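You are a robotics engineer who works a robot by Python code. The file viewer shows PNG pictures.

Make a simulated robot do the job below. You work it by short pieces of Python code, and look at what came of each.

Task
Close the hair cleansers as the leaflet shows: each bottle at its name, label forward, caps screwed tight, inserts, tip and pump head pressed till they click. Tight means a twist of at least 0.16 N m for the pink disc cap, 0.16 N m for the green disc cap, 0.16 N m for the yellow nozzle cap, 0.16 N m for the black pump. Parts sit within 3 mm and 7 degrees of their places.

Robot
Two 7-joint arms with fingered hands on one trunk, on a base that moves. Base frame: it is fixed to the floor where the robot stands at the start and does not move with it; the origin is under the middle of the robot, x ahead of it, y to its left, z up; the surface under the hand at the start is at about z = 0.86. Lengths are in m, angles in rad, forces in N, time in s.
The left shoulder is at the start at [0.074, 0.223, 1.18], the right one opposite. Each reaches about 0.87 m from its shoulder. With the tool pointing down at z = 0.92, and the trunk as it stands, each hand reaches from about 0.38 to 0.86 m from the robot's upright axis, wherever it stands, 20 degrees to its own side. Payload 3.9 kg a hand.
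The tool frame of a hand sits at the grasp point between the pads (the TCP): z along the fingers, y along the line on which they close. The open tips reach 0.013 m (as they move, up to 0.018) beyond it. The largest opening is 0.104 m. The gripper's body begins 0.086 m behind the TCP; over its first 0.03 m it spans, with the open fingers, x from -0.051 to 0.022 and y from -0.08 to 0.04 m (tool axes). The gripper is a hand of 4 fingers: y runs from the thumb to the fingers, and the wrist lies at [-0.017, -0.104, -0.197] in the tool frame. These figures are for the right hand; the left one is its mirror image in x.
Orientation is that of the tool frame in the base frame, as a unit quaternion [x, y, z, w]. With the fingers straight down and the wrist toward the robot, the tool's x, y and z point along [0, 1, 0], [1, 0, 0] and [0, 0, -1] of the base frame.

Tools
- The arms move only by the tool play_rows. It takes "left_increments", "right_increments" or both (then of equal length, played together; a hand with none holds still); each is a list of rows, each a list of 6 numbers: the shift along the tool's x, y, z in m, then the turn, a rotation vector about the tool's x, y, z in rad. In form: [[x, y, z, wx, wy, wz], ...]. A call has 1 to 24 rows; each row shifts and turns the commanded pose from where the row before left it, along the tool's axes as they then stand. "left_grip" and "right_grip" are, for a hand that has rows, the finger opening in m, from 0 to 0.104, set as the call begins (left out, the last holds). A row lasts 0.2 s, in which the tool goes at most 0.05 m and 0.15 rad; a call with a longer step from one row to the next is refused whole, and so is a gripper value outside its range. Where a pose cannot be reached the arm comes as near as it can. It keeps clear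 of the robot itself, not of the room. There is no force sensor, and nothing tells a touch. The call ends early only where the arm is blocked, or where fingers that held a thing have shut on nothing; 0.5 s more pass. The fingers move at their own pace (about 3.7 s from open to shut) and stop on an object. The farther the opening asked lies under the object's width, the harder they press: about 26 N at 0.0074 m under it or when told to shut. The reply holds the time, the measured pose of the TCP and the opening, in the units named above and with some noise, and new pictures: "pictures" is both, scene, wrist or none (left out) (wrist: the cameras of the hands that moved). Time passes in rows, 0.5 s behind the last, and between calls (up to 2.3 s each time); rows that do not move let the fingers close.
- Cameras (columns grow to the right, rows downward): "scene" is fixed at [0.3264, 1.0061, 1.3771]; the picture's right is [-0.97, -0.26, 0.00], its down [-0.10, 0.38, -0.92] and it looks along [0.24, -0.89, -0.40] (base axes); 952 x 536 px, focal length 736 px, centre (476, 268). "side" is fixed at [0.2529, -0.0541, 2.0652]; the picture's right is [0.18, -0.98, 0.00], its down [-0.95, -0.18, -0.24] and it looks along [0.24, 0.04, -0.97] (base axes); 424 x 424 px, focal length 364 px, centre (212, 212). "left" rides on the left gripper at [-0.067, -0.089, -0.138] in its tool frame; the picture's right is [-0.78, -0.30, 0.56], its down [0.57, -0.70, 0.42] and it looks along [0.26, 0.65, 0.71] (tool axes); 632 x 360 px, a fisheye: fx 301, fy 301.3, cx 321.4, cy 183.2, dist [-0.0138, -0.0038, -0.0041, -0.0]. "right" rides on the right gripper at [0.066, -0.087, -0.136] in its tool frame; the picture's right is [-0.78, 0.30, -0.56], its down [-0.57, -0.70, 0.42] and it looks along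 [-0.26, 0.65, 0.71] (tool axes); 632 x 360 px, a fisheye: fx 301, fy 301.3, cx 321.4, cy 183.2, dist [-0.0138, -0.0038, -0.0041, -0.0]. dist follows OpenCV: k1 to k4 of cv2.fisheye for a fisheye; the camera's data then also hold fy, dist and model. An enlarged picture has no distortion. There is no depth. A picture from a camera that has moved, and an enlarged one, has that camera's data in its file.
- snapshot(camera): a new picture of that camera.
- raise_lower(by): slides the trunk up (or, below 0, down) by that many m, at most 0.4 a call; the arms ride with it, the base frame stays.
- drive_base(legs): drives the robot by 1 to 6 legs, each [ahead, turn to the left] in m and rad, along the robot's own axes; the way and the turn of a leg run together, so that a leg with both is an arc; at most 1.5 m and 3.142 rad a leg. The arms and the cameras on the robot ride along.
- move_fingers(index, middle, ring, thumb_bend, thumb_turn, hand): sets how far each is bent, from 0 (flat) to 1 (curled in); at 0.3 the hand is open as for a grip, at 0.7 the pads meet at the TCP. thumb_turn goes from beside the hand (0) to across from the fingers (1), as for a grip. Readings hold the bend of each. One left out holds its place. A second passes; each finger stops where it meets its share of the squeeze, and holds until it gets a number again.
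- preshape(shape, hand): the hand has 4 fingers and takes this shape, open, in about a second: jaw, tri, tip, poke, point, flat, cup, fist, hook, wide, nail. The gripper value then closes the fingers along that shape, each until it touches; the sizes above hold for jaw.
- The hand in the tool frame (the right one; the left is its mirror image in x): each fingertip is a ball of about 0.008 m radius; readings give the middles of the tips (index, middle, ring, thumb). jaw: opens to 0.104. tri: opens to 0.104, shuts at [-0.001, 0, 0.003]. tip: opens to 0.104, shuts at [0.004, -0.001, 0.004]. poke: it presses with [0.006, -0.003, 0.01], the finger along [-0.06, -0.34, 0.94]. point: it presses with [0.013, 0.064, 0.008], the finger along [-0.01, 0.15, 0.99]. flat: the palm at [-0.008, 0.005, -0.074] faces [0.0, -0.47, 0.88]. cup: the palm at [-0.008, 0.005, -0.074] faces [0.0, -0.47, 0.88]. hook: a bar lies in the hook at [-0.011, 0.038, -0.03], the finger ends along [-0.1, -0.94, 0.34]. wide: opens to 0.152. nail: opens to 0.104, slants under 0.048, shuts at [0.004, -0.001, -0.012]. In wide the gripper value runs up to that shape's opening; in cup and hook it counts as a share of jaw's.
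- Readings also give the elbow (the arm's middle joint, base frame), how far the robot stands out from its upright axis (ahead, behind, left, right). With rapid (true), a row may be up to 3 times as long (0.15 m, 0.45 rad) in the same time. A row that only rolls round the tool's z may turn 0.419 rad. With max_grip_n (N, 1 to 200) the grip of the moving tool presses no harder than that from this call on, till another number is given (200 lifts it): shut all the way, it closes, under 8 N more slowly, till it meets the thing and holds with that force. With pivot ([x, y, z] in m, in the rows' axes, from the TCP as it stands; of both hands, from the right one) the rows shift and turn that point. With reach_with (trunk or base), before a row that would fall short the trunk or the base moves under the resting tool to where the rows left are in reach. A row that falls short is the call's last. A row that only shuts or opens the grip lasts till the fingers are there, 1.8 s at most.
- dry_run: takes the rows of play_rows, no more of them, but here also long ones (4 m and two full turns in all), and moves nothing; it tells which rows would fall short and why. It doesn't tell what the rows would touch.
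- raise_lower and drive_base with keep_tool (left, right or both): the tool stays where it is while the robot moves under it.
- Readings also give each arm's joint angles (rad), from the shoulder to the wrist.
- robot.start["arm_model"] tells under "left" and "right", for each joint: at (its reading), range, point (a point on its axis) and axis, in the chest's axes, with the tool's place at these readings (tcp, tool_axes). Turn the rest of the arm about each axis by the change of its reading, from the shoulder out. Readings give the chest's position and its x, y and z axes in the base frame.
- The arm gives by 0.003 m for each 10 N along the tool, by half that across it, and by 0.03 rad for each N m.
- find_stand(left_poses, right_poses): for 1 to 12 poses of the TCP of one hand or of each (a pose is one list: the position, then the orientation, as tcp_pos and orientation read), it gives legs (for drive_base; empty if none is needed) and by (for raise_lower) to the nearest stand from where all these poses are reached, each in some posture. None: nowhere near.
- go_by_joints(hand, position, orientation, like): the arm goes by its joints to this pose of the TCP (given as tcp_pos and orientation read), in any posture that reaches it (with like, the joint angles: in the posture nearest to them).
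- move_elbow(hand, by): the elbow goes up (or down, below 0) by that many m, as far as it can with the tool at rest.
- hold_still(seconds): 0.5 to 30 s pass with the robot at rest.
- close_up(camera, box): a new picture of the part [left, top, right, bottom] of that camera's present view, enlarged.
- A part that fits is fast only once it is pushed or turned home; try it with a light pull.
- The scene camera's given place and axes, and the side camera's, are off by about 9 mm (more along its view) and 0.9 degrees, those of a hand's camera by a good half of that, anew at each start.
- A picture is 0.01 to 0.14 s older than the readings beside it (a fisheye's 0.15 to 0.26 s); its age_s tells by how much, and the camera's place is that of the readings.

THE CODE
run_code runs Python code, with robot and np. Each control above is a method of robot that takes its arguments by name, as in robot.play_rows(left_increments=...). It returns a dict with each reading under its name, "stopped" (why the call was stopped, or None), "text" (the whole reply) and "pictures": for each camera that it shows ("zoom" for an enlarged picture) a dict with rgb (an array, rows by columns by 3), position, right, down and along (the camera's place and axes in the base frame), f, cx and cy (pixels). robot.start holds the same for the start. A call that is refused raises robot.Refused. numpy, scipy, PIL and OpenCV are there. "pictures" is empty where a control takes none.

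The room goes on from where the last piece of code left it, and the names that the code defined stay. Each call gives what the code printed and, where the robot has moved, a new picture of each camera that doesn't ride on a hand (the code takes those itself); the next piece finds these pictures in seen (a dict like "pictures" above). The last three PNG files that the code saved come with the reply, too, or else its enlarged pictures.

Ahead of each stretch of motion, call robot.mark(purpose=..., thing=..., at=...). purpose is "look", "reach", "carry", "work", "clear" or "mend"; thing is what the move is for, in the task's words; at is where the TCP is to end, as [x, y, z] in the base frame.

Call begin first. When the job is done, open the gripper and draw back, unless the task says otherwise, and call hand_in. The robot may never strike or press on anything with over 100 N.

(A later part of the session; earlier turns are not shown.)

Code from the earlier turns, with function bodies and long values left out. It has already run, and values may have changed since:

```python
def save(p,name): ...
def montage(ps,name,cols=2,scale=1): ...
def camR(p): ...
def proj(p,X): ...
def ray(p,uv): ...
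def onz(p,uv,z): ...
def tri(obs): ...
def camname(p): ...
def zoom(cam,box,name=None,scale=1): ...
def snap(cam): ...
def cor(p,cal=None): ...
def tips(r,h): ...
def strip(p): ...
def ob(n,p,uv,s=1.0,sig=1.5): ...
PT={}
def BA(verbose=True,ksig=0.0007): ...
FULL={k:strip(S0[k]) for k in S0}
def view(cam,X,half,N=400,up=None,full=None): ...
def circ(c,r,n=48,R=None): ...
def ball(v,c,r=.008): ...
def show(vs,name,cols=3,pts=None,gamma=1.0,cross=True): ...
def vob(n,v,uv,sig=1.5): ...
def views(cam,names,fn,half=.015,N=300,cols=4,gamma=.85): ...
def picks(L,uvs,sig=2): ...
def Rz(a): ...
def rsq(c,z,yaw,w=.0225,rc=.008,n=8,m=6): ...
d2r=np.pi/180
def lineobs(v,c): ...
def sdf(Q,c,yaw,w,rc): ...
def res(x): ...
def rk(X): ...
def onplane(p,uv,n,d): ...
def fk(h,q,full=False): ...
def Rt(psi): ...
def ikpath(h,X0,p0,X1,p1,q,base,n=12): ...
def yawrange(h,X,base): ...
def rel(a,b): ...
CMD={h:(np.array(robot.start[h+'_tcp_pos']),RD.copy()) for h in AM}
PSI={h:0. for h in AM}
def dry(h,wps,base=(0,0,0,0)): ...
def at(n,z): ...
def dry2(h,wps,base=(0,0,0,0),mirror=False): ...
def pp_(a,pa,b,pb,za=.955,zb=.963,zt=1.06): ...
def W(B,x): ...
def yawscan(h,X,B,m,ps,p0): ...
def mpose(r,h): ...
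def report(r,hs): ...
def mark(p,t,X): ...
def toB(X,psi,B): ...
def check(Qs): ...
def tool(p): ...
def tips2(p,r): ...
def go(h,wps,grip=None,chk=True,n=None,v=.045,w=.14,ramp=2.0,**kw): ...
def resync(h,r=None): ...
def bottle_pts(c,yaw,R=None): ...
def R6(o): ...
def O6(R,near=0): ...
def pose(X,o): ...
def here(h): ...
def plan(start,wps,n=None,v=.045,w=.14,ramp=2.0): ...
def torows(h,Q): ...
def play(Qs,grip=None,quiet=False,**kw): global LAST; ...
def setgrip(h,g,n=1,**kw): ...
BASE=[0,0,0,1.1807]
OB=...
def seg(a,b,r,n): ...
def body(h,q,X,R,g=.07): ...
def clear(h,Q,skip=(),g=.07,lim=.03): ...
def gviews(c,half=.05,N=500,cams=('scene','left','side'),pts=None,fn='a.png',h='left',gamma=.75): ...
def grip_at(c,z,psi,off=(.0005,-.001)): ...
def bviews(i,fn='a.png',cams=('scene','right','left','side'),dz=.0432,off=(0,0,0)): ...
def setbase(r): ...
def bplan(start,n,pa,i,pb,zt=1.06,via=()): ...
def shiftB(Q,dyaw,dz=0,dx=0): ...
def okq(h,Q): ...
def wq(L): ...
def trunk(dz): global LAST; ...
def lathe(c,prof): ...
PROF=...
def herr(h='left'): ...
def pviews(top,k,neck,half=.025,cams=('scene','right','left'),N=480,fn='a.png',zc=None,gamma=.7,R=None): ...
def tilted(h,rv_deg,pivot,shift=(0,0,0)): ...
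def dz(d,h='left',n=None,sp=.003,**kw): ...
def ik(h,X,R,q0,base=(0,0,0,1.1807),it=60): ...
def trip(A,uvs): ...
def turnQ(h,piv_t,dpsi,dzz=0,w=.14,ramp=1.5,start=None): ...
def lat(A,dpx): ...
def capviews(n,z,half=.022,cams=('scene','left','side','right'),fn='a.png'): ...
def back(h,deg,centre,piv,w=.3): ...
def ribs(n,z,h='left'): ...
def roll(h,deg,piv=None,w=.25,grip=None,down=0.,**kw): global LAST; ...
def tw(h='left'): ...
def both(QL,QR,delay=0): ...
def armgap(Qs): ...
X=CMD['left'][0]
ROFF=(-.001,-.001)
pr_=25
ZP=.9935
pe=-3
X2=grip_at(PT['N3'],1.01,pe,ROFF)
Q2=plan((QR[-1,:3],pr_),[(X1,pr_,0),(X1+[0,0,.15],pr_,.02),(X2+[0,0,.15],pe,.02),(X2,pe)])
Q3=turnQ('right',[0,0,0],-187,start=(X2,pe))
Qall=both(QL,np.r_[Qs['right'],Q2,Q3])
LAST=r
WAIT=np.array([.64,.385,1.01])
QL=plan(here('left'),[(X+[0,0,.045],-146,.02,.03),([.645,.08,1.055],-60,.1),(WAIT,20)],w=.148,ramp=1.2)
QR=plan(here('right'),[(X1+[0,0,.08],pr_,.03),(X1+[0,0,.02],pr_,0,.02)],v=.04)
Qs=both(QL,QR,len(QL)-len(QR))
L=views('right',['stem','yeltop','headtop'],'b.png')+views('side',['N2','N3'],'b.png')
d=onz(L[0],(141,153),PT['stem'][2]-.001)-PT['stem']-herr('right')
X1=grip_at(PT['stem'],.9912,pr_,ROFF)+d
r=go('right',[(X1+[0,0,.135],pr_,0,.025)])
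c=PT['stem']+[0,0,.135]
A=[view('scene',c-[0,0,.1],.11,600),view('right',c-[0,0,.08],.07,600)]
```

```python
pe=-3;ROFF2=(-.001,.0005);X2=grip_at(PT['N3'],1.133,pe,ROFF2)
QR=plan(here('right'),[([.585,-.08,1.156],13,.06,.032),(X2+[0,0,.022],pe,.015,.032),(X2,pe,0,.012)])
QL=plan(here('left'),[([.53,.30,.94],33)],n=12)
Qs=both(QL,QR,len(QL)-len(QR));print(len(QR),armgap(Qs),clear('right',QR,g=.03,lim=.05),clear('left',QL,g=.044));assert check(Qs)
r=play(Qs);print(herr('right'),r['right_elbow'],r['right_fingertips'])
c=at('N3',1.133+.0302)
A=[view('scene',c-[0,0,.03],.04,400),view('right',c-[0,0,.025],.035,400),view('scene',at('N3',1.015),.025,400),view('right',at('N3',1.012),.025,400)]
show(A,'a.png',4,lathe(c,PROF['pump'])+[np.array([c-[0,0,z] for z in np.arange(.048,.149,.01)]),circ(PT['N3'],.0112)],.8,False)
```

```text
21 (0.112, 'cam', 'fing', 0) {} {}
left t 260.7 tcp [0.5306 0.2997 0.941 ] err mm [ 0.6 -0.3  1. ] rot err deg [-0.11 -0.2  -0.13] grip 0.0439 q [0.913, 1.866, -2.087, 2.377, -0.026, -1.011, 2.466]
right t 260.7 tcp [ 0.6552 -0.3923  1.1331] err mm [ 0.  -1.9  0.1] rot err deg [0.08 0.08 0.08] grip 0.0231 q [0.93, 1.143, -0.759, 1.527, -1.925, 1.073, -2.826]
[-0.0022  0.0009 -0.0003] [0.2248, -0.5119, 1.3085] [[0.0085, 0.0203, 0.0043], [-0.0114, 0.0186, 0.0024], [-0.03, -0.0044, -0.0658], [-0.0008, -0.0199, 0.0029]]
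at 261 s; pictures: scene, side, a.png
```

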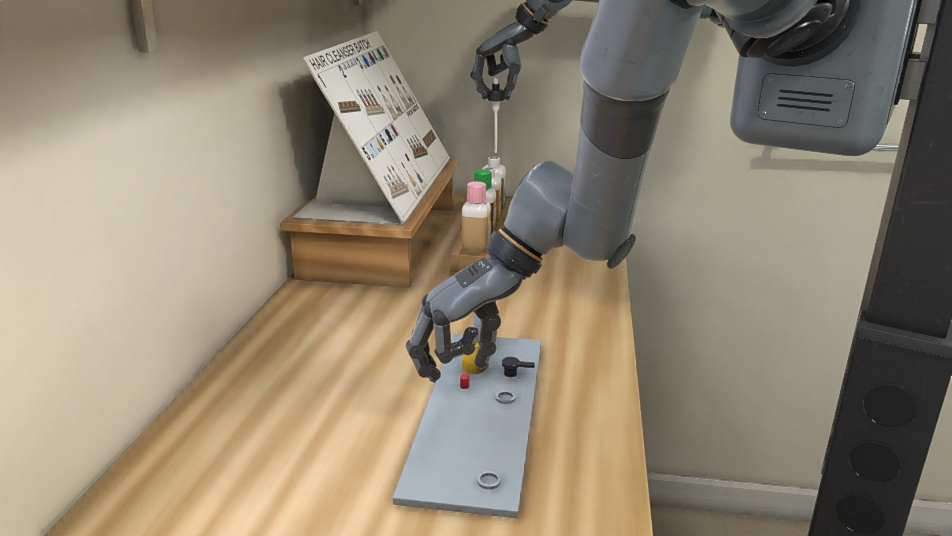

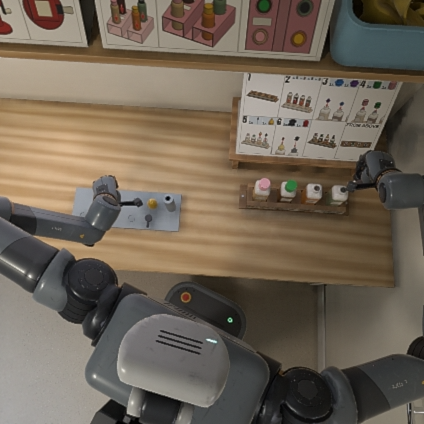

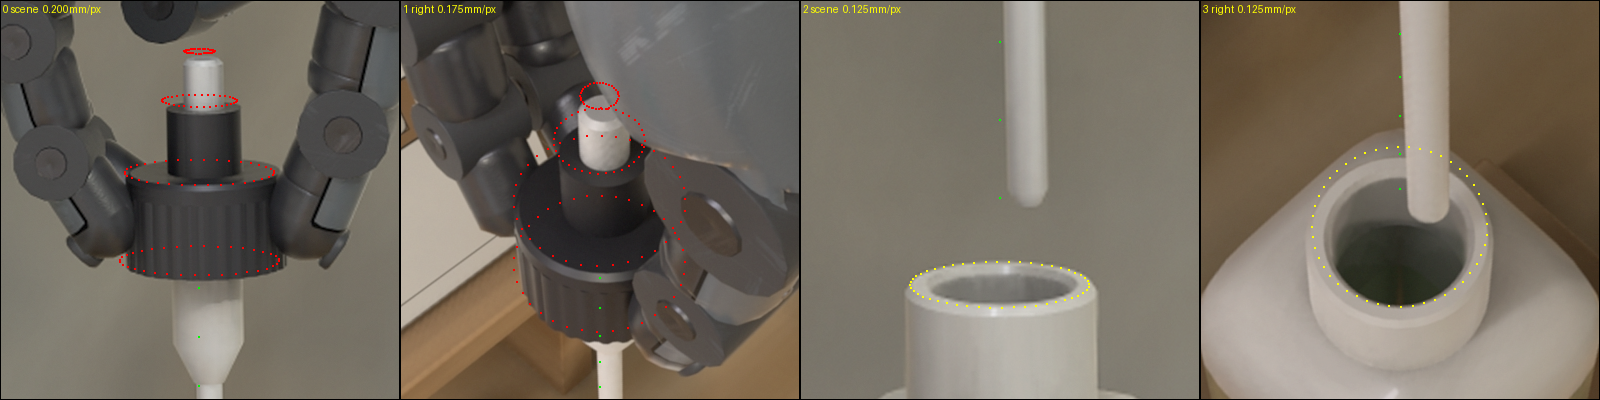

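```python
import inspect
print(CMD['right']); print(PSI)
print(lat(A[2:],[26.5,29]))
print(PROF)
print(OB)
```

```text
(array([ 0.6552, -0.3904,  1.133 ]), array([[ 0.0523,  0.9986,  0.    ],
       [ 0.9986, -0.0523,  0.    ],
       [ 0.    ,  0.    , -1.    ]]))
{'left': 33.0, 'right': -3.0}
offset mm [-2.84 -2.37] res [0. 0.]
[-0.0028 -0.0024  0.    ]
{'ins': [(0.007, 0), (0.0115, -0.009), (0.0115, -0.0105), (0.0088, -0.0175), (0.0075, -0.019)], 'cap': [(0.0128, 0), (0.016, -0.002), (0.016, -0.0312)], 'yel': [(0.002, 0), (0.006, -0.011), (0.016, -0.031), (0.016, -0.048)], 'red': [(0.004, 0), (0.0062, -0.002), (0.0062, -0.018)], 'head': [(0.011, 0), (0.012, -0.007), (0.009, -0.0207)], 'pump': [(0.003, 0), (0.0075, -0.01), (0.015, -0.0245), (0.016, -0.0424)]}
{'pump': (array([0.5394, 0.128 , 0.979 ]), 0.016), 'yellow': (array([0.5373, 0.1917, 0.9187]), 0.016), 'head': (array([0.4865, 0.1924, 0.8914]), 0.012), 'red': (array([0.5365, 0.2393, 0.8887]), 0.006), 'P0': (array([ 0.6277, -0.1531,  0.986 ]), 0.027), 'P3': (array([ 0.6552, -0.3917,  0.986 ]), 0.027), 'P1': (array([ 0.6369, -0.2327,  0.986 ]), 0.027), 'P2': (array([ 0.6461, -0.3122,  0.986 ]), 0.027), 'N0': (array([ 0.6277, -0.1528,  1.022 ]), 0.016), 'N1': (array([ 0.6364, -0.232 ,  1.022 ]), 0.016), 'N2': (array([ 0.6461, -0.3122,  1.004 ]), 0.012), 'N3': (array([ 0.6552, -0.3917,  1.004 ]), 0.012)}
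at 261 s; pictures: none, as the robot has not moved
```

```python
N3=np.array(PT['N3']);zt=CMD['right'][0][2]
A=[view('scene',at('N3',zt-.02),.03,480),view('right',at('N3',zt-.02),.03,480),view('scene',at('N3',1.012),.025,480),view('right',at('N3',1.012),.025,480)]
show(A,'a.png',2,[circ(at('N3',zt-.0135),.016),circ(at('N3',zt-.0355),.007),circ(N3,.0112),circ(at('N3',zt-.119),.0025)],0.6,False)
```

```text
at 261 s; pictures: a.png
```

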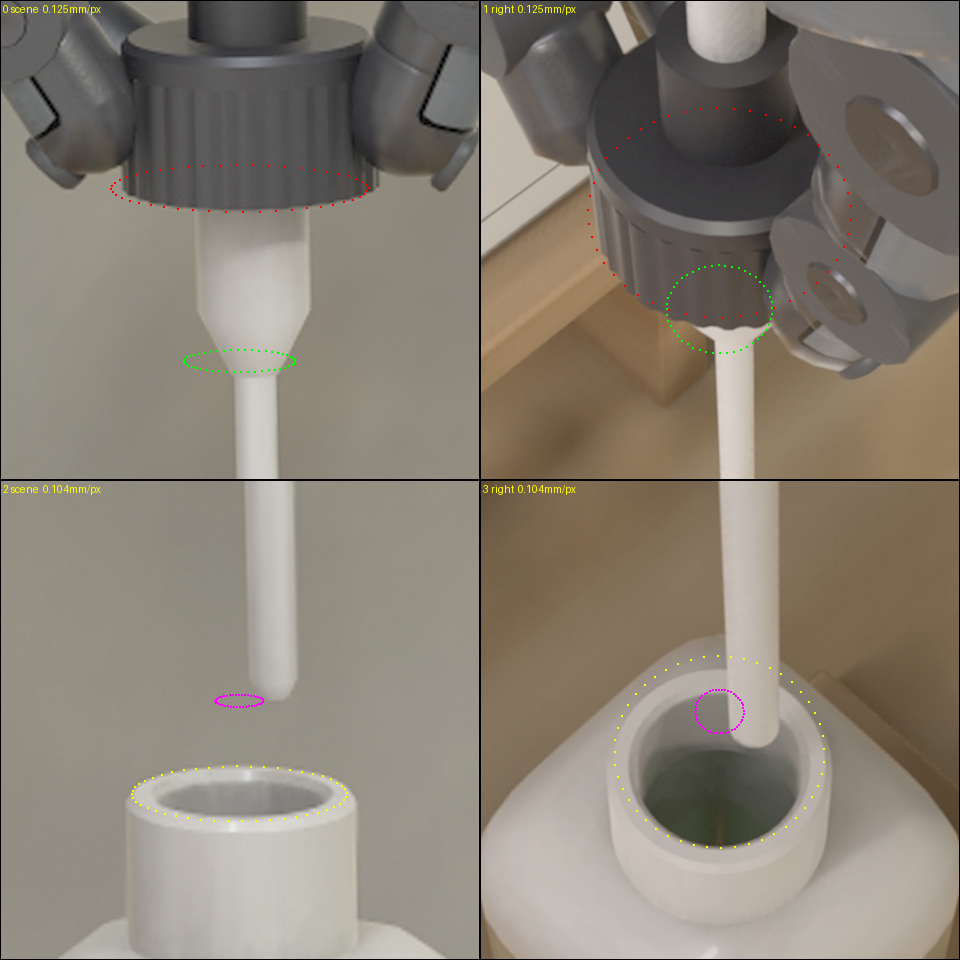

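```python
oc=lat(A[:2],[10,10]);ot=lat(A[2:],[32,35])
ax=(oc-ot)+[0,0,.106];ax/=np.linalg.norm(ax)
rv=np.cross(ax,[0,0,1])/d2r;print('rv',rv)
X1,o1=tilted('right',rv,at('N3',zt-.0135)+oc,-oc);print(X1,o1)
X2=X1.copy();X2[2]=1.0235
mark('carry','black pump',X2-[0,0,.012])
r=go('right',[(X1+[0,0,-.005],o1,0.003,.006),(np.r_[X1[:2],1.05],o1,0,.02),(X2,o1,0,.008)])
print(herr('right'))
A=[view('scene',at('N3',1.008),.028,480),view('right',at('N3',1.008),.028,480)]
show(A,'a.png',2,[circ(at('N3',1.010),.016),circ(N3,.012)],0.6,False)
```

```text
offset mm [-1.12 -0.71] res [-0. -0.]
offset mm [-2.86 -2.39] res [0. 0.]
rv [ 0.9061 -0.9405  0.    ]
[ 0.6561 -0.3899  1.133 ] [-2.9926  0.9541 -0.8919]
right t 263.2 tcp [ 0.6546 -0.3912  1.0238] err mm [-1.5 -1.3  0.3] rot err deg [-0.11  0.27  0.08] grip 0.0236 q [0.801, 1.056, -0.841, 1.45, -2.03, 0.855, -2.819]
[-0.0006 -0.0008 -0.0023]
at 263 s; pictures: scene, side, a.png
```

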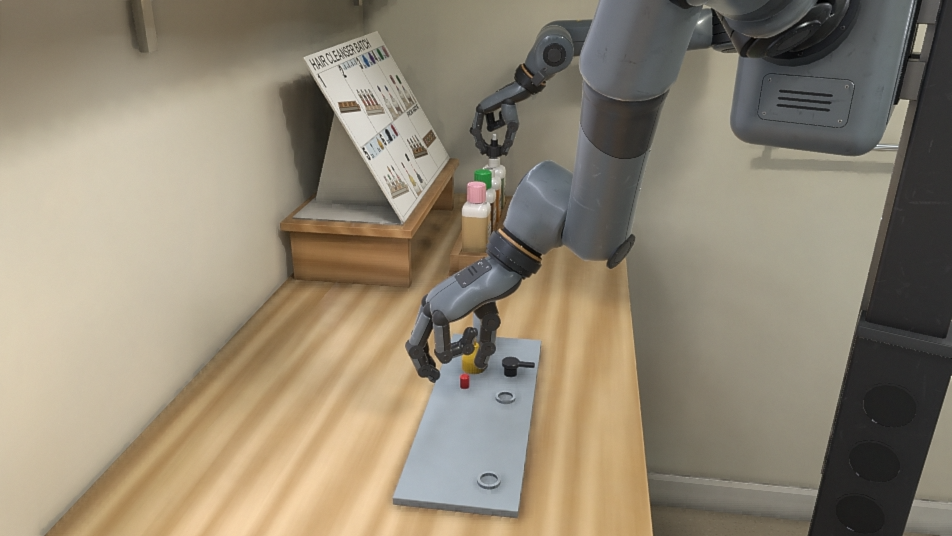

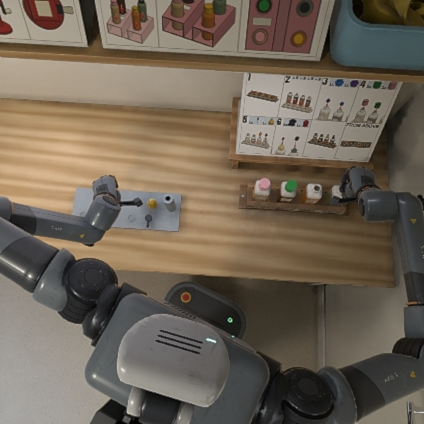

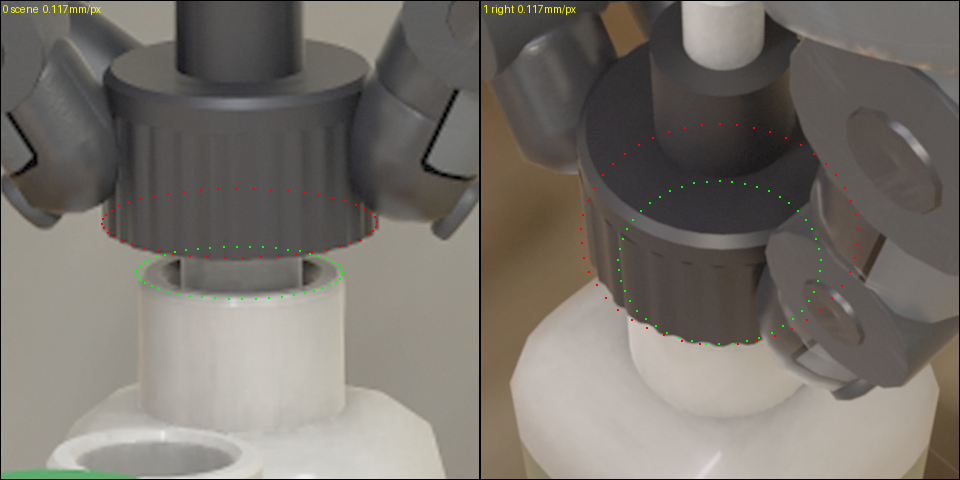

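```python
r=dz(-.0135,'right',sp=.004)
A=[view('scene',at('N3',1.004),.028,480),view('right',at('N3',1.004),.028,480)]
zt=CMD['right'][0][2]
show(A,'a.png',2,[circ(at('N3',zt-.0135),.016)],0.6,False)
```

```text
right t 264.5 tcp [ 0.6558 -0.3916  1.0112] err mm [-0.3 -1.7  1.2] rot err deg [-0.12  0.11  0.16] grip 0.0236 q [0.791, 1.042, -0.852, 1.433, -2.042, 0.833, -2.82]
   cmd z 1.01 cam err [-0.8  0.   0.1] [[0.0085, 0.0203, 0.0043], [-0.0114, 0.0186, 0.0024], [-0.03, -0.0044, -0.0658], [0.0014, -0.0194, 0.0032]]
at 265 s; pictures: scene, side, a.png
```

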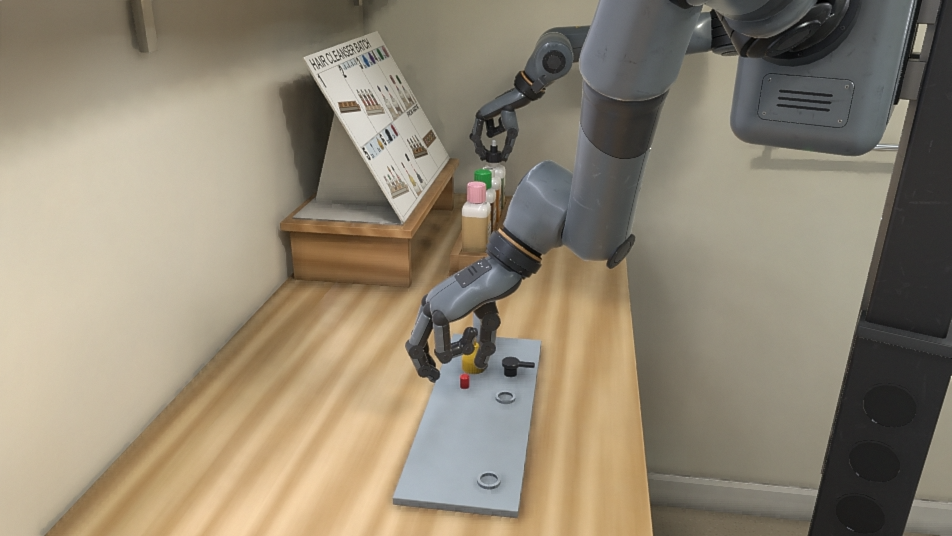

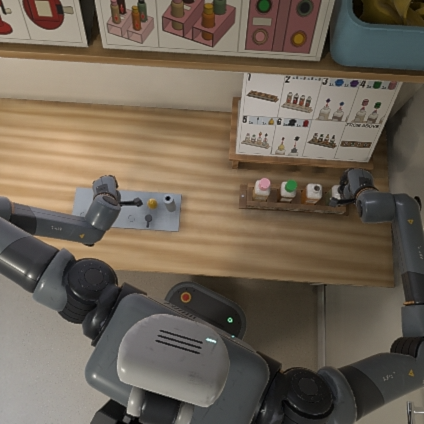

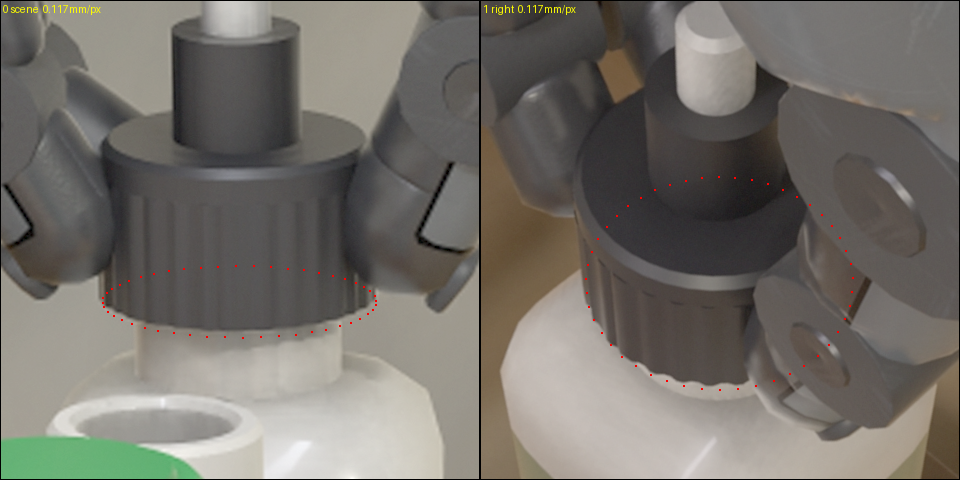

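```python
X,R=CMD['right'];pivR=R.T@(np.r_[N3[:2],X[2]]-X);print(pivR)
for d in (125,135,140):
    print(d,okq('right',turnQ('right',pivR,-d,-.002)))
```

```text
[-0.0015 -0.0004 -0.    ]
125 ok
135 ok
140 ok
at 265 s; pictures: scene, side
```

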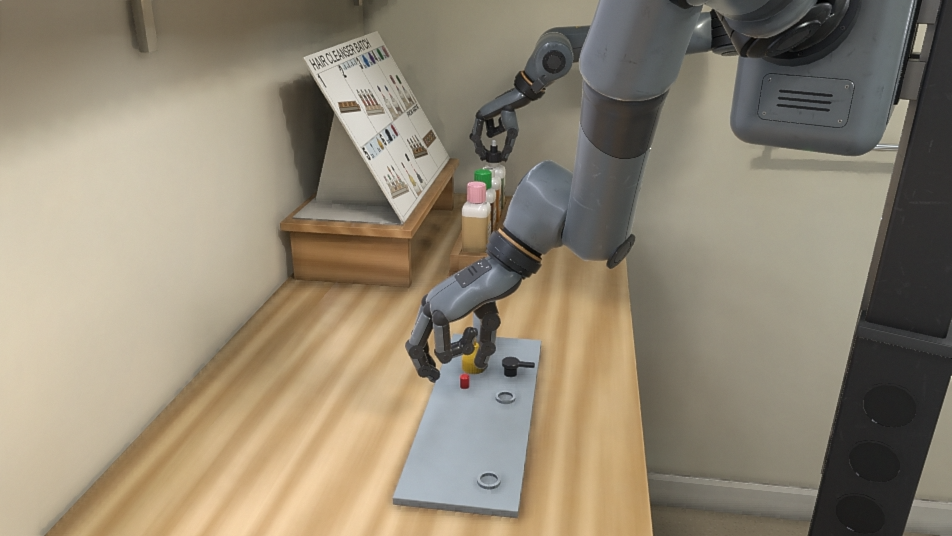

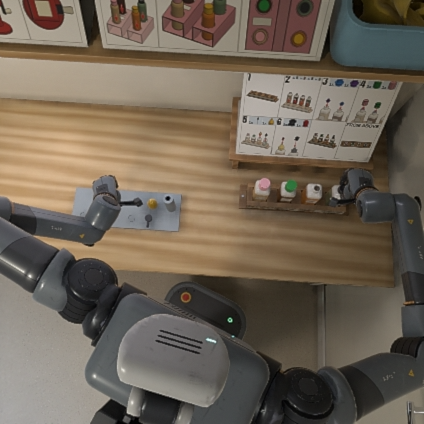

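```python
sc=cor(FULL['scene']);sd=cor(FULL['side'])
def ray(q,uv): 
    d=q['along']+q['right']*(uv[0]-q['cx'])/q['f']+q['down']*(uv[1]-q['cy'])/q['f'];return np.array(q['position']),d/np.linalg.norm(d)
def tri2(a,b):
    (p,d),(q,e)=a,b;s=np.linalg.lstsq(np.c_[d,-e],q-p,rcond=None)[0];return (p+s[0]*d+q+s[1]*e)/2,np.linalg.norm(p+s[0]*d-q-s[1]*e)
bl=tri2(ray(sc,(402,222)),ray(sd,(236,153)));br=tri2(ray(sc,(449,160)),ray(sd,(372,161)));print(bl,br)
u=(br[0]-bl[0]);u/=np.linalg.norm(u)
p,d=ray(sc,(304,57));s=((bl[0]-p)@u)/(d@u);tl=p+s*d;print(tl)
nrm=np.cross(u,tl-bl[0]);nrm/=np.linalg.norm(nrm);print(nrm)
LEAF=(bl[0],nrm)
for q in turnQ('right',pivR,-135,-.006)[::3]:
    R=R6(q[3:]);print(q[3].round(),[round(float((q[:3]+R@np.array(t)-bl[0])@nrm),3) for t in ([.066,-.087,-.136],[-.017,-.104,-.197],[0,-.06,-.02],[.025,-.07,-.08])])
```

```text
(array([ 0.7273, -0.052 ,  0.9763]), np.float64(0.0007591338865990267)) (array([ 0.7805, -0.4834,  0.9669]), np.float64(0.0036677814822299))
[ 0.8751 -0.0394  1.2347]
[-0.8596 -0.1169  0.4974]
-5.0 [0.248, 0.309, 0.178, 0.213]
-26.0 [0.217, 0.3, 0.169, 0.196]
-50.0 [0.177, 0.277, 0.153, 0.17]
-75.0 [0.138, 0.242, 0.132, 0.143]
-99.0 [0.107, 0.203, 0.11, 0.117]
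-123.0 [0.09, 0.165, 0.09, 0.098]
-138.0 [0.087, 0.145, 0.081, 0.091]
at 265 s; pictures: none, as the robot has not moved
```

```python
mark('work','black pump',at('N3',1.004))
r=play({'right':turnQ('right',pivR,-135,-.002)});tot=135
print(tw('right'),herr('right'),r['right_fingertips'])
def cv_(n,zb,h,fn='a.png'):
    A=[view('scene',at(n,1.004),.028,480),view(h,at(n,1.004),.028,480)]
    show(A,fn,2,[circ(at(n,zb),.016)],0.6,False);return A
A=cv_('N3',.9975,'right')
```

```text
right t 268.6 tcp [ 0.6563 -0.3915  1.0094] err mm [-0.1  1.3  1.4] rot err deg [-0.08 -0.04 -0.16] grip 0.0228 q [1.306, 0.333, -1.051, 0.37, -2.316, 1.887, -0.787]
[np.float64(-0.14), np.float64(-0.16)] [-0.0013  0.0017 -0.0007] [[0.0097, 0.0194, 0.0039], [-0.0114, 0.0186, 0.0024], [-0.03, -0.0044, -0.0658], [0.0003, -0.0196, 0.0031]]
at 269 s; pictures: scene, side, a.png
```

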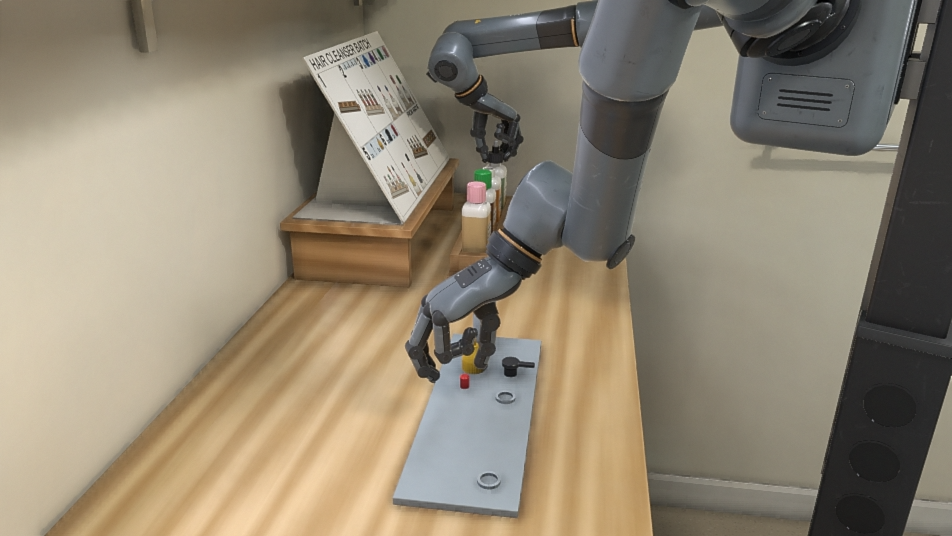

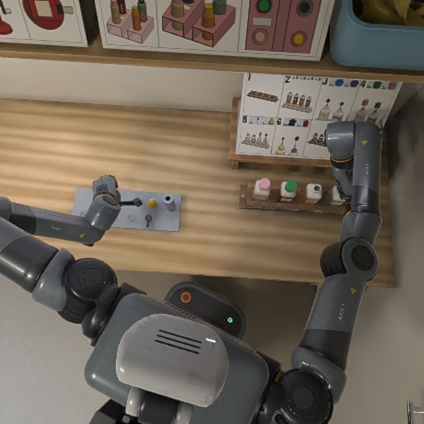

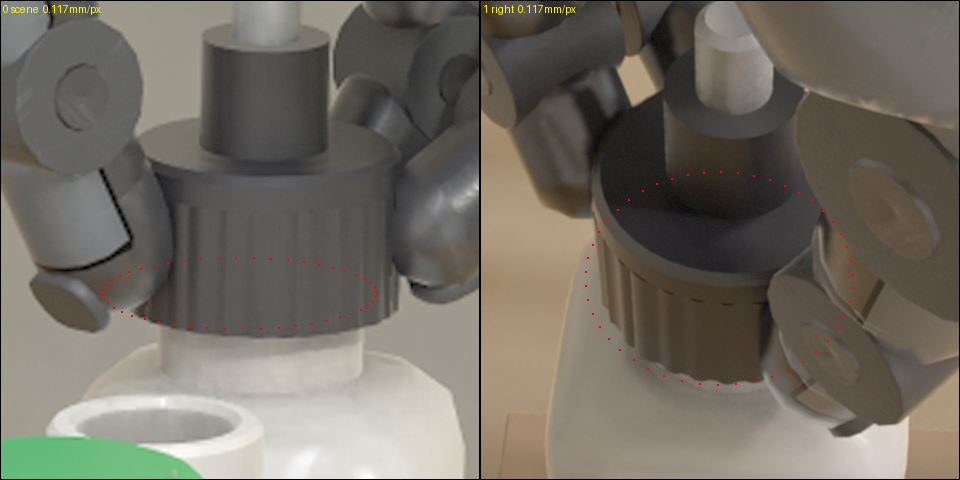

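```python
oe=lat(A,[26,14])
r=setgrip('right',.044)
B=cv_('N3',.9965,'right','b.png')
X,o=here('right')
Q=turnQ('right',pivR,135,0.0003)
s=np.linspace(0,1,len(Q))[:,None];Q[:,4:]*=(1-s)
r=play({'right':Q});print(here('right'),herr('right'))
A=cv_('N3',.9965,'right')
```

```text
offset mm [-3.4   1.16] res [-0.  0.]
right t 270.2 tcp [ 0.6556 -0.3929  1.0077] err mm [-0.8 -0.1 -0.3] rot err deg [-0.28 -0.2  -0.05] grip 0.0448 q [1.306, 0.333, -1.052, 0.374, -2.318, 1.885, -0.789]
  tips [[0.0083, 0.0298, 0.0043], [-0.0103, 0.0291, 0.0026], [-0.0302, -0.0069, -0.055], [-0.0003, -0.0303, 0.0035]] [0.53, 0.54, 0.95, 0.52, 1.0]
right t 274.3 tcp [ 0.654  -0.3918  1.0093] err mm [-2.1 -1.9  1. ] rot err deg [-0.17 -0.32 -0.17] grip 0.0443 q [1.068, 1.138, -1.271, 1.433, -1.902, 0.679, -2.693]
(array([ 0.6561, -0.3899,  1.0083]), array([-2.9926,  0.    ,  0.    ])) [-0.0004 -0.0006  0.0001]
at 274 s; pictures: scene, side, b.png, a.png
```

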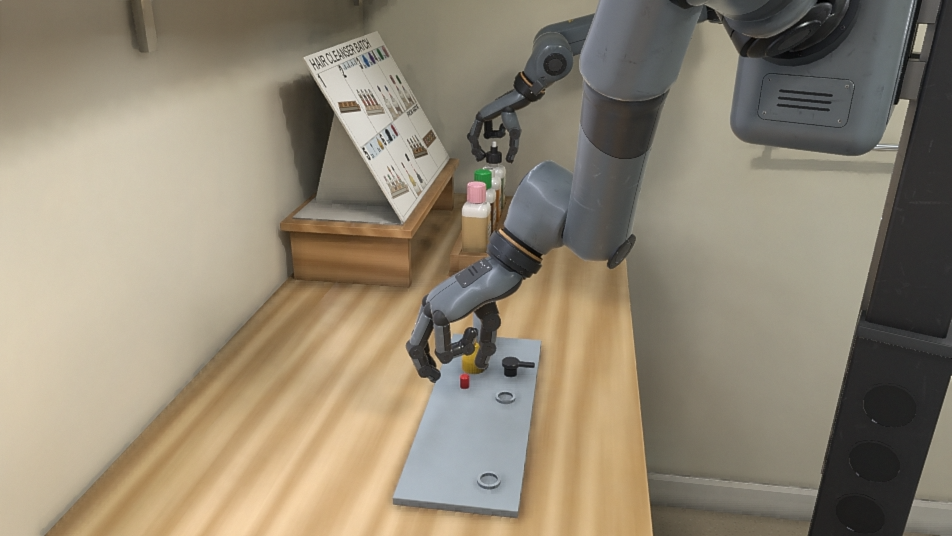

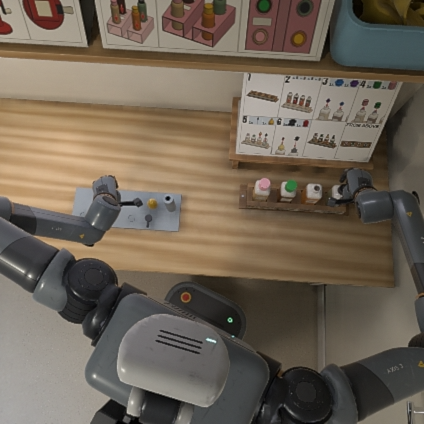

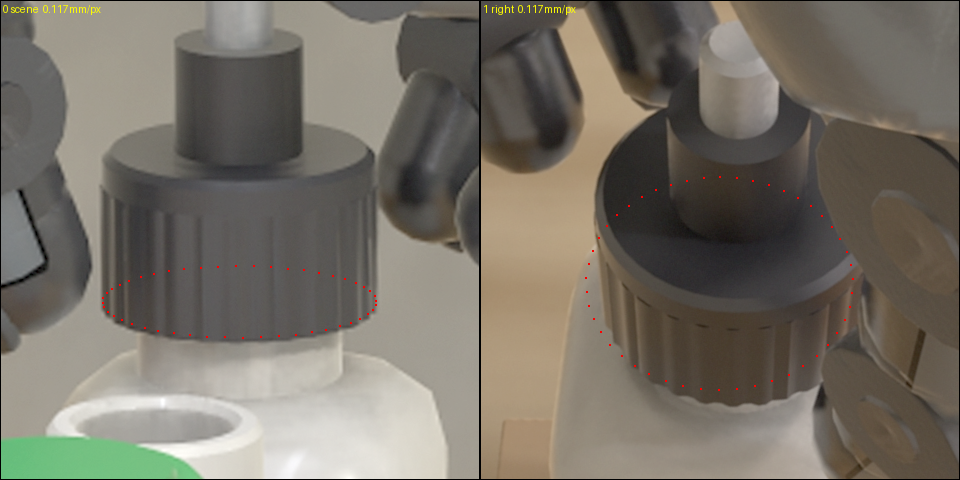

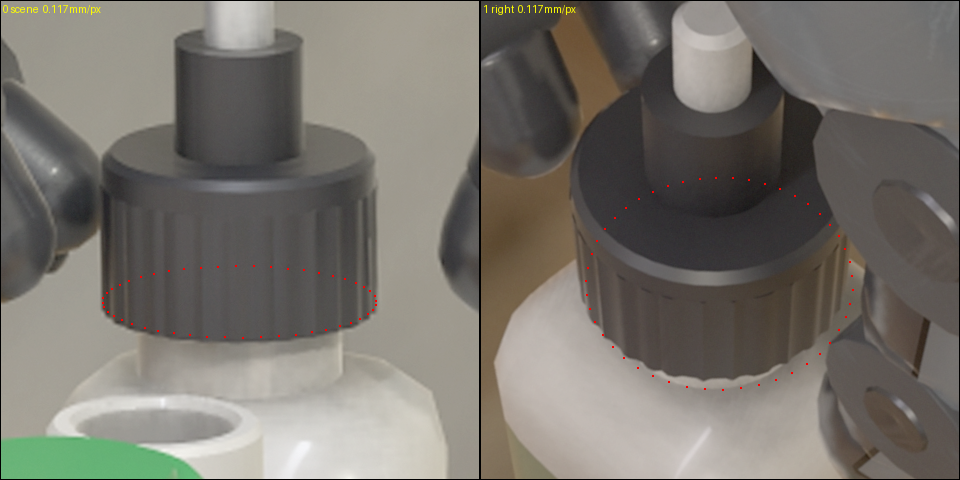

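```python
X,R=CMD['right'];R2=R@Rz(135*d2r)
piv2=pivR+np.r_[np.linalg.lstsq((R-R2)[:2,:2],-oe[:2]*.9,rcond=None)[0],0];print(piv2)
X0R=X.copy()
r=setgrip('right',0,max_grip_n=20)
r=roll('right',135,piv2,down=.0016);tot+=135
A=cv_('N3',.9947,'right')
```

```text
[-0.0026  0.001  -0.    ]
right t 276.0 tcp [ 0.654  -0.3917  1.0092] err mm [-2.1 -1.8  0.9] rot err deg [-0.01 -0.32 -0.17] grip 0.0245 q [1.068, 1.138, -1.271, 1.433, -1.904, 0.679, -2.69]
  tips [[0.0087, 0.0193, 0.0031], [-0.0111, 0.0199, 0.0036], [-0.0295, -0.0067, -0.0592], [-0.0012, -0.0215, 0.002]] [0.61, 0.61, 0.99, 0.6, 1.0]
right t 278.8 tcp [ 0.6593 -0.3961  1.0061] err mm [-0.1 -2.3 -0.6] rot err deg [ 0.37 -0.29 -0.06] grip 0.0237 q [1.328, 0.314, -1.096, 0.302, -2.251, 1.85, -0.824]
   psi -138.0 cam err [ 0.3  0.6 -1. ] twist deg -0.08 [[0.008, 0.0193, 0.0043], [-0.0113, 0.019, 0.0027], [-0.0304, -0.0051, -0.0638], [-0.001, -0.0207, 0.0032]]
at 279 s; pictures: scene, side, a.png
```

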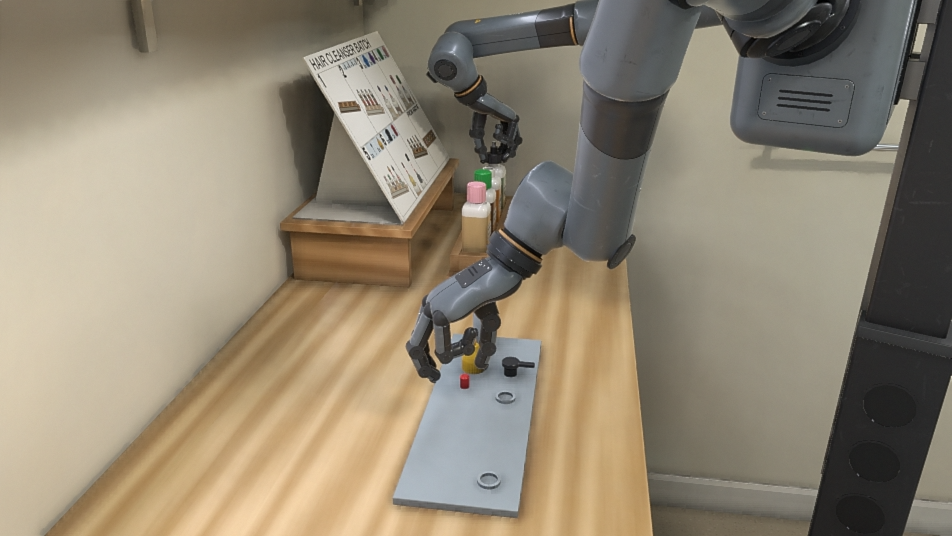

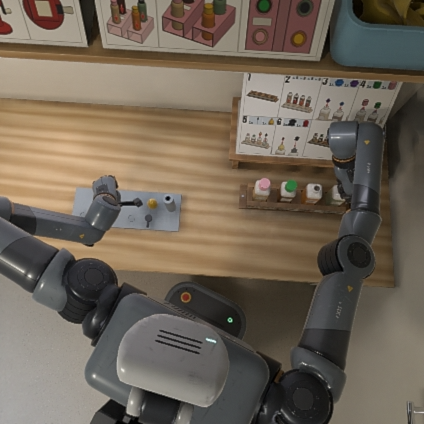

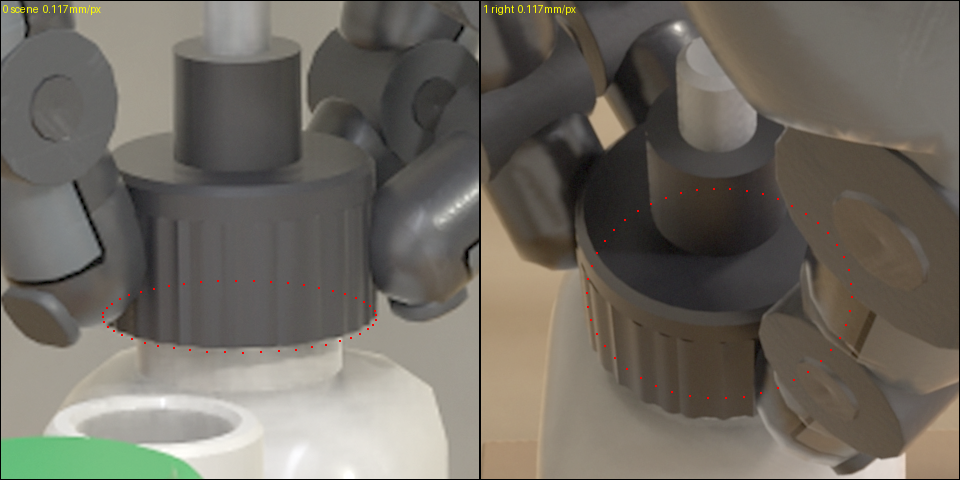

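```python
r=setgrip('right',.044)
B=cv_('N3',.9947,'right','b.png')
r=roll('right',-135,piv2,w=.3)
r=setgrip('right',0)
r=roll('right',135,piv2,down=.0014);tot+=135
A=cv_('N3',.9935,'right')
```

```text
right t 280.3 tcp [ 0.6589 -0.3938  1.0064] err mm [-0.5  0.  -0.3] rot err deg [ 0.21 -0.09 -0.06] grip 0.0437 q [1.325, 0.321, -1.098, 0.316, -2.25, 1.855, -0.819]
  tips [[0.009, 0.0297, 0.0045], [-0.0109, 0.0302, 0.0029], [-0.0308, -0.0065, -0.0548], [0.0, -0.0309, 0.0032]] [0.53, 0.54, 0.95, 0.53, 1.0]
right t 283.0 tcp [ 0.6542 -0.3909  1.0076] err mm [-1.9 -1.   0.9] rot err deg [-0.08  0.08 -0.01] grip 0.0437 q [1.072, 1.133, -1.274, 1.426, -1.892, 0.682, -2.704]
   psi -3.0 cam err [-1.9  1.1 -1.4] twist deg -0.02 [[0.009, 0.0297, 0.0045], [-0.0109, 0.0302, 0.0029], [-0.0298, -0.0071, -0.0542], [0.0, -0.0309, 0.0032]]
right t 284.7 tcp [ 0.6545 -0.391   1.0071] err mm [-1.6 -1.1  0.4] rot err deg [ 0.    0.16 -0.01] grip 0.0246 q [1.07, 1.133, -1.274, 1.426, -1.892, 0.681, -2.702]
  tips [[0.008, 0.0198, 0.0039], [-0.0105, 0.0201, 0.0038], [-0.0299, -0.0074, -0.0597], [-0.0002, -0.0203, 0.0026]] [0.61, 0.61, 0.99, 0.6, 1.0]
right t 288.1 tcp [ 0.6594 -0.3951  1.0065] err mm [-0.  -1.3  1.2] rot err deg [ 0.1  -0.05  0.2 ] grip 0.0223 q [1.33, 0.316, -1.103, 0.305, -2.25, 1.854, -0.826]
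   psi -138.0 cam err [-1.2  0.8  0.1] twist deg 0.16 [[0.0088, 0.018, 0.0041], [-0.0112, 0.0186, 0.0024], [-0.0296, -0.0044, -0.0647], [0.0006, -0.02, 0.003]]
at 288 s; pictures: scene, side, b.png, a.png
```

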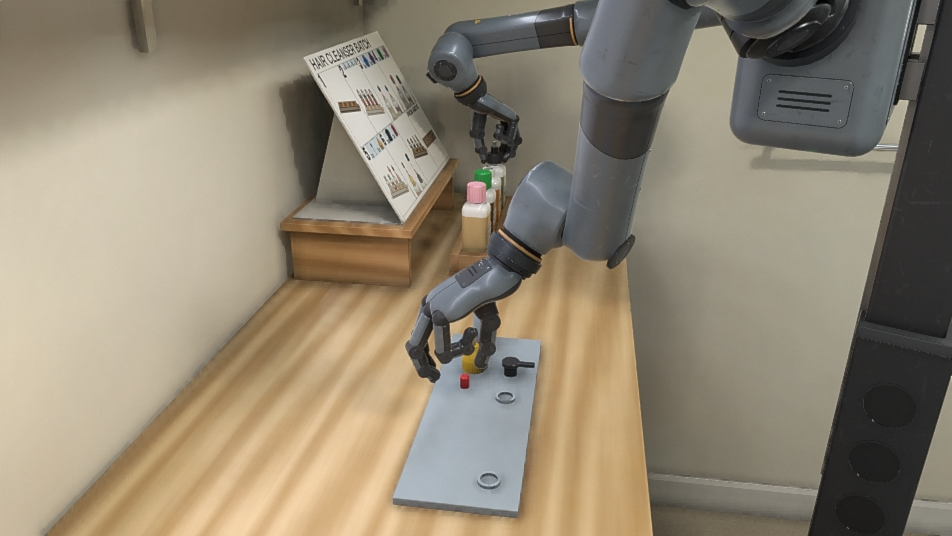

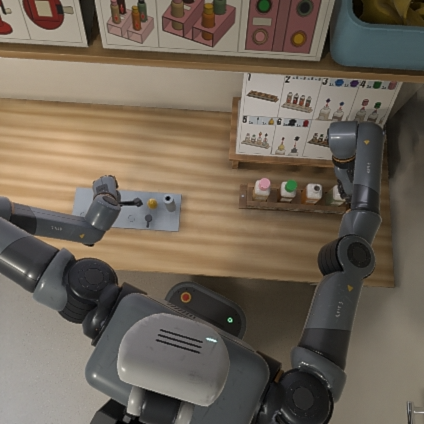

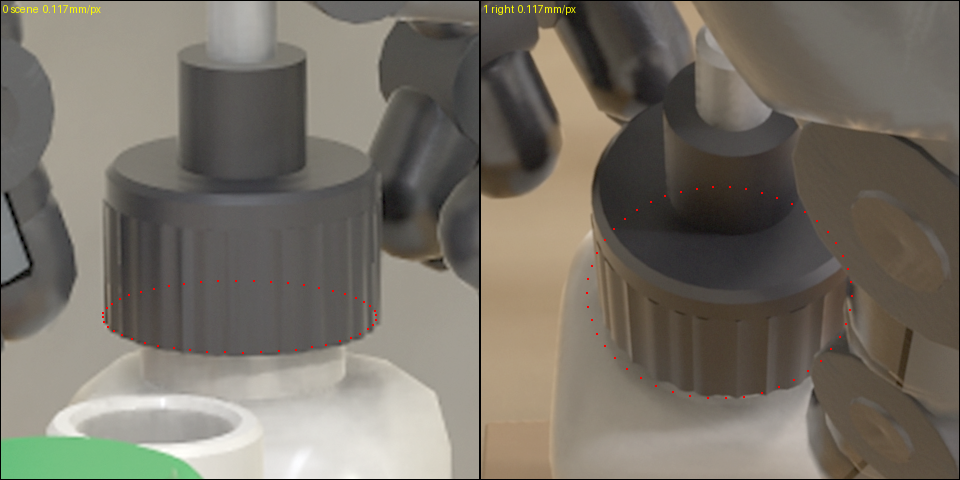

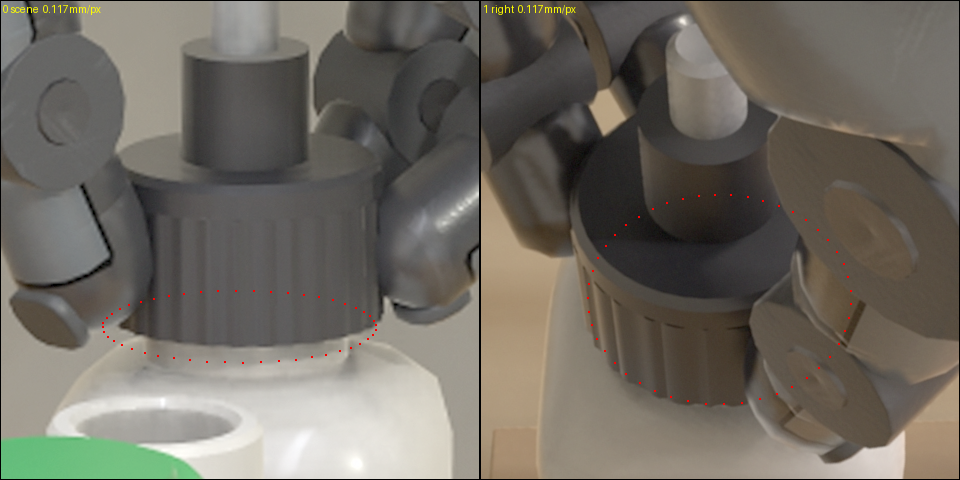

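```python
X,o=here('right')
r=play({'right':np.array([np.r_[X+[0,0,-.0012],o]])})
r=setgrip('right',.044)
B=cv_('N3',.9933,'right','b.png')
piv3=(piv2*0.75+pivR*.25)
r=roll('right',-135,piv2,w=.3,down=-.001)
r=setgrip('right',0)
C=cv_('N3',.9933,'right','c.png')
r=roll('right',105,piv3,down=.0022);tot+=105
A=cv_('N3',.9922,'right')
```

```text
right t 288.8 tcp [ 0.6585 -0.3949  1.0044] err mm [-0.9 -1.1  0.3] rot err deg [ 0.1  -0.05  0.09] grip 0.0224 q [1.332, 0.305, -1.103, 0.284, -2.251, 1.847, -0.833]
right t 290.5 tcp [ 0.6583 -0.3948  1.0046] err mm [-1.1 -1.   0.5] rot err deg [0.05 0.1  0.09] grip 0.0429 q [1.333, 0.304, -1.103, 0.283, -2.253, 1.848, -0.833]
  tips [[0.0099, 0.0308, 0.0043], [-0.0108, 0.0303, 0.0041], [-0.0296, -0.0066, -0.0547], [-0.0003, -0.0315, 0.0036]] [0.53, 0.53, 0.95, 0.53, 1.0]
right t 292.9 tcp [ 0.6544 -0.3906  1.0054] err mm [-1.7 -0.7  0.3] rot err deg [ 0.    0.16 -0.09] grip 0.0429 q [1.086, 1.136, -1.297, 1.424, -1.885, 0.674, -2.698]
   psi -3.0 cam err [-1.4 -0.4 -1. ] twist deg 0.01 [[0.0099, 0.0308, 0.0043], [-0.0108, 0.0303, 0.0041], [-0.0296, -0.0066, -0.0547], [-0.0003, -0.0315, 0.0036]]
right t 294.6 tcp [ 0.6554 -0.391   1.0055] err mm [-0.7 -1.1  0.4] rot err deg [ 0.    0.16 -0.25] grip 0.0222 q [1.086, 1.134, -1.297, 1.424, -1.885, 0.672, -2.693]
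  tips [[0.0084, 0.0178, 0.0044], [-0.0114, 0.0189, 0.0035], [-0.0303, -0.007, -0.0599], [-0.0004, -0.021, 0.0027]] [0.62, 0.62, 0.99, 0.6, 1.0]
right t 296.9 tcp [ 0.6578 -0.3924  1.0035] err mm [-1.3 -0.1  0.6] rot err deg [0.   0.   0.16] grip 0.0214 q [1.229, 0.583, -1.187, 0.899, -2.29, 1.773, -1.023]
   psi -108.0 cam err [-1.7  2.1  0.1] twist deg 0.14 [[0.0084, 0.0178, 0.0044], [-0.0109, 0.0178, 0.0032], [-0.0292, -0.0048, -0.0634], [-0.0004, -0.021, 0.0027]]
at 297 s; pictures: scene, side, b.png, c.png, a.png
```

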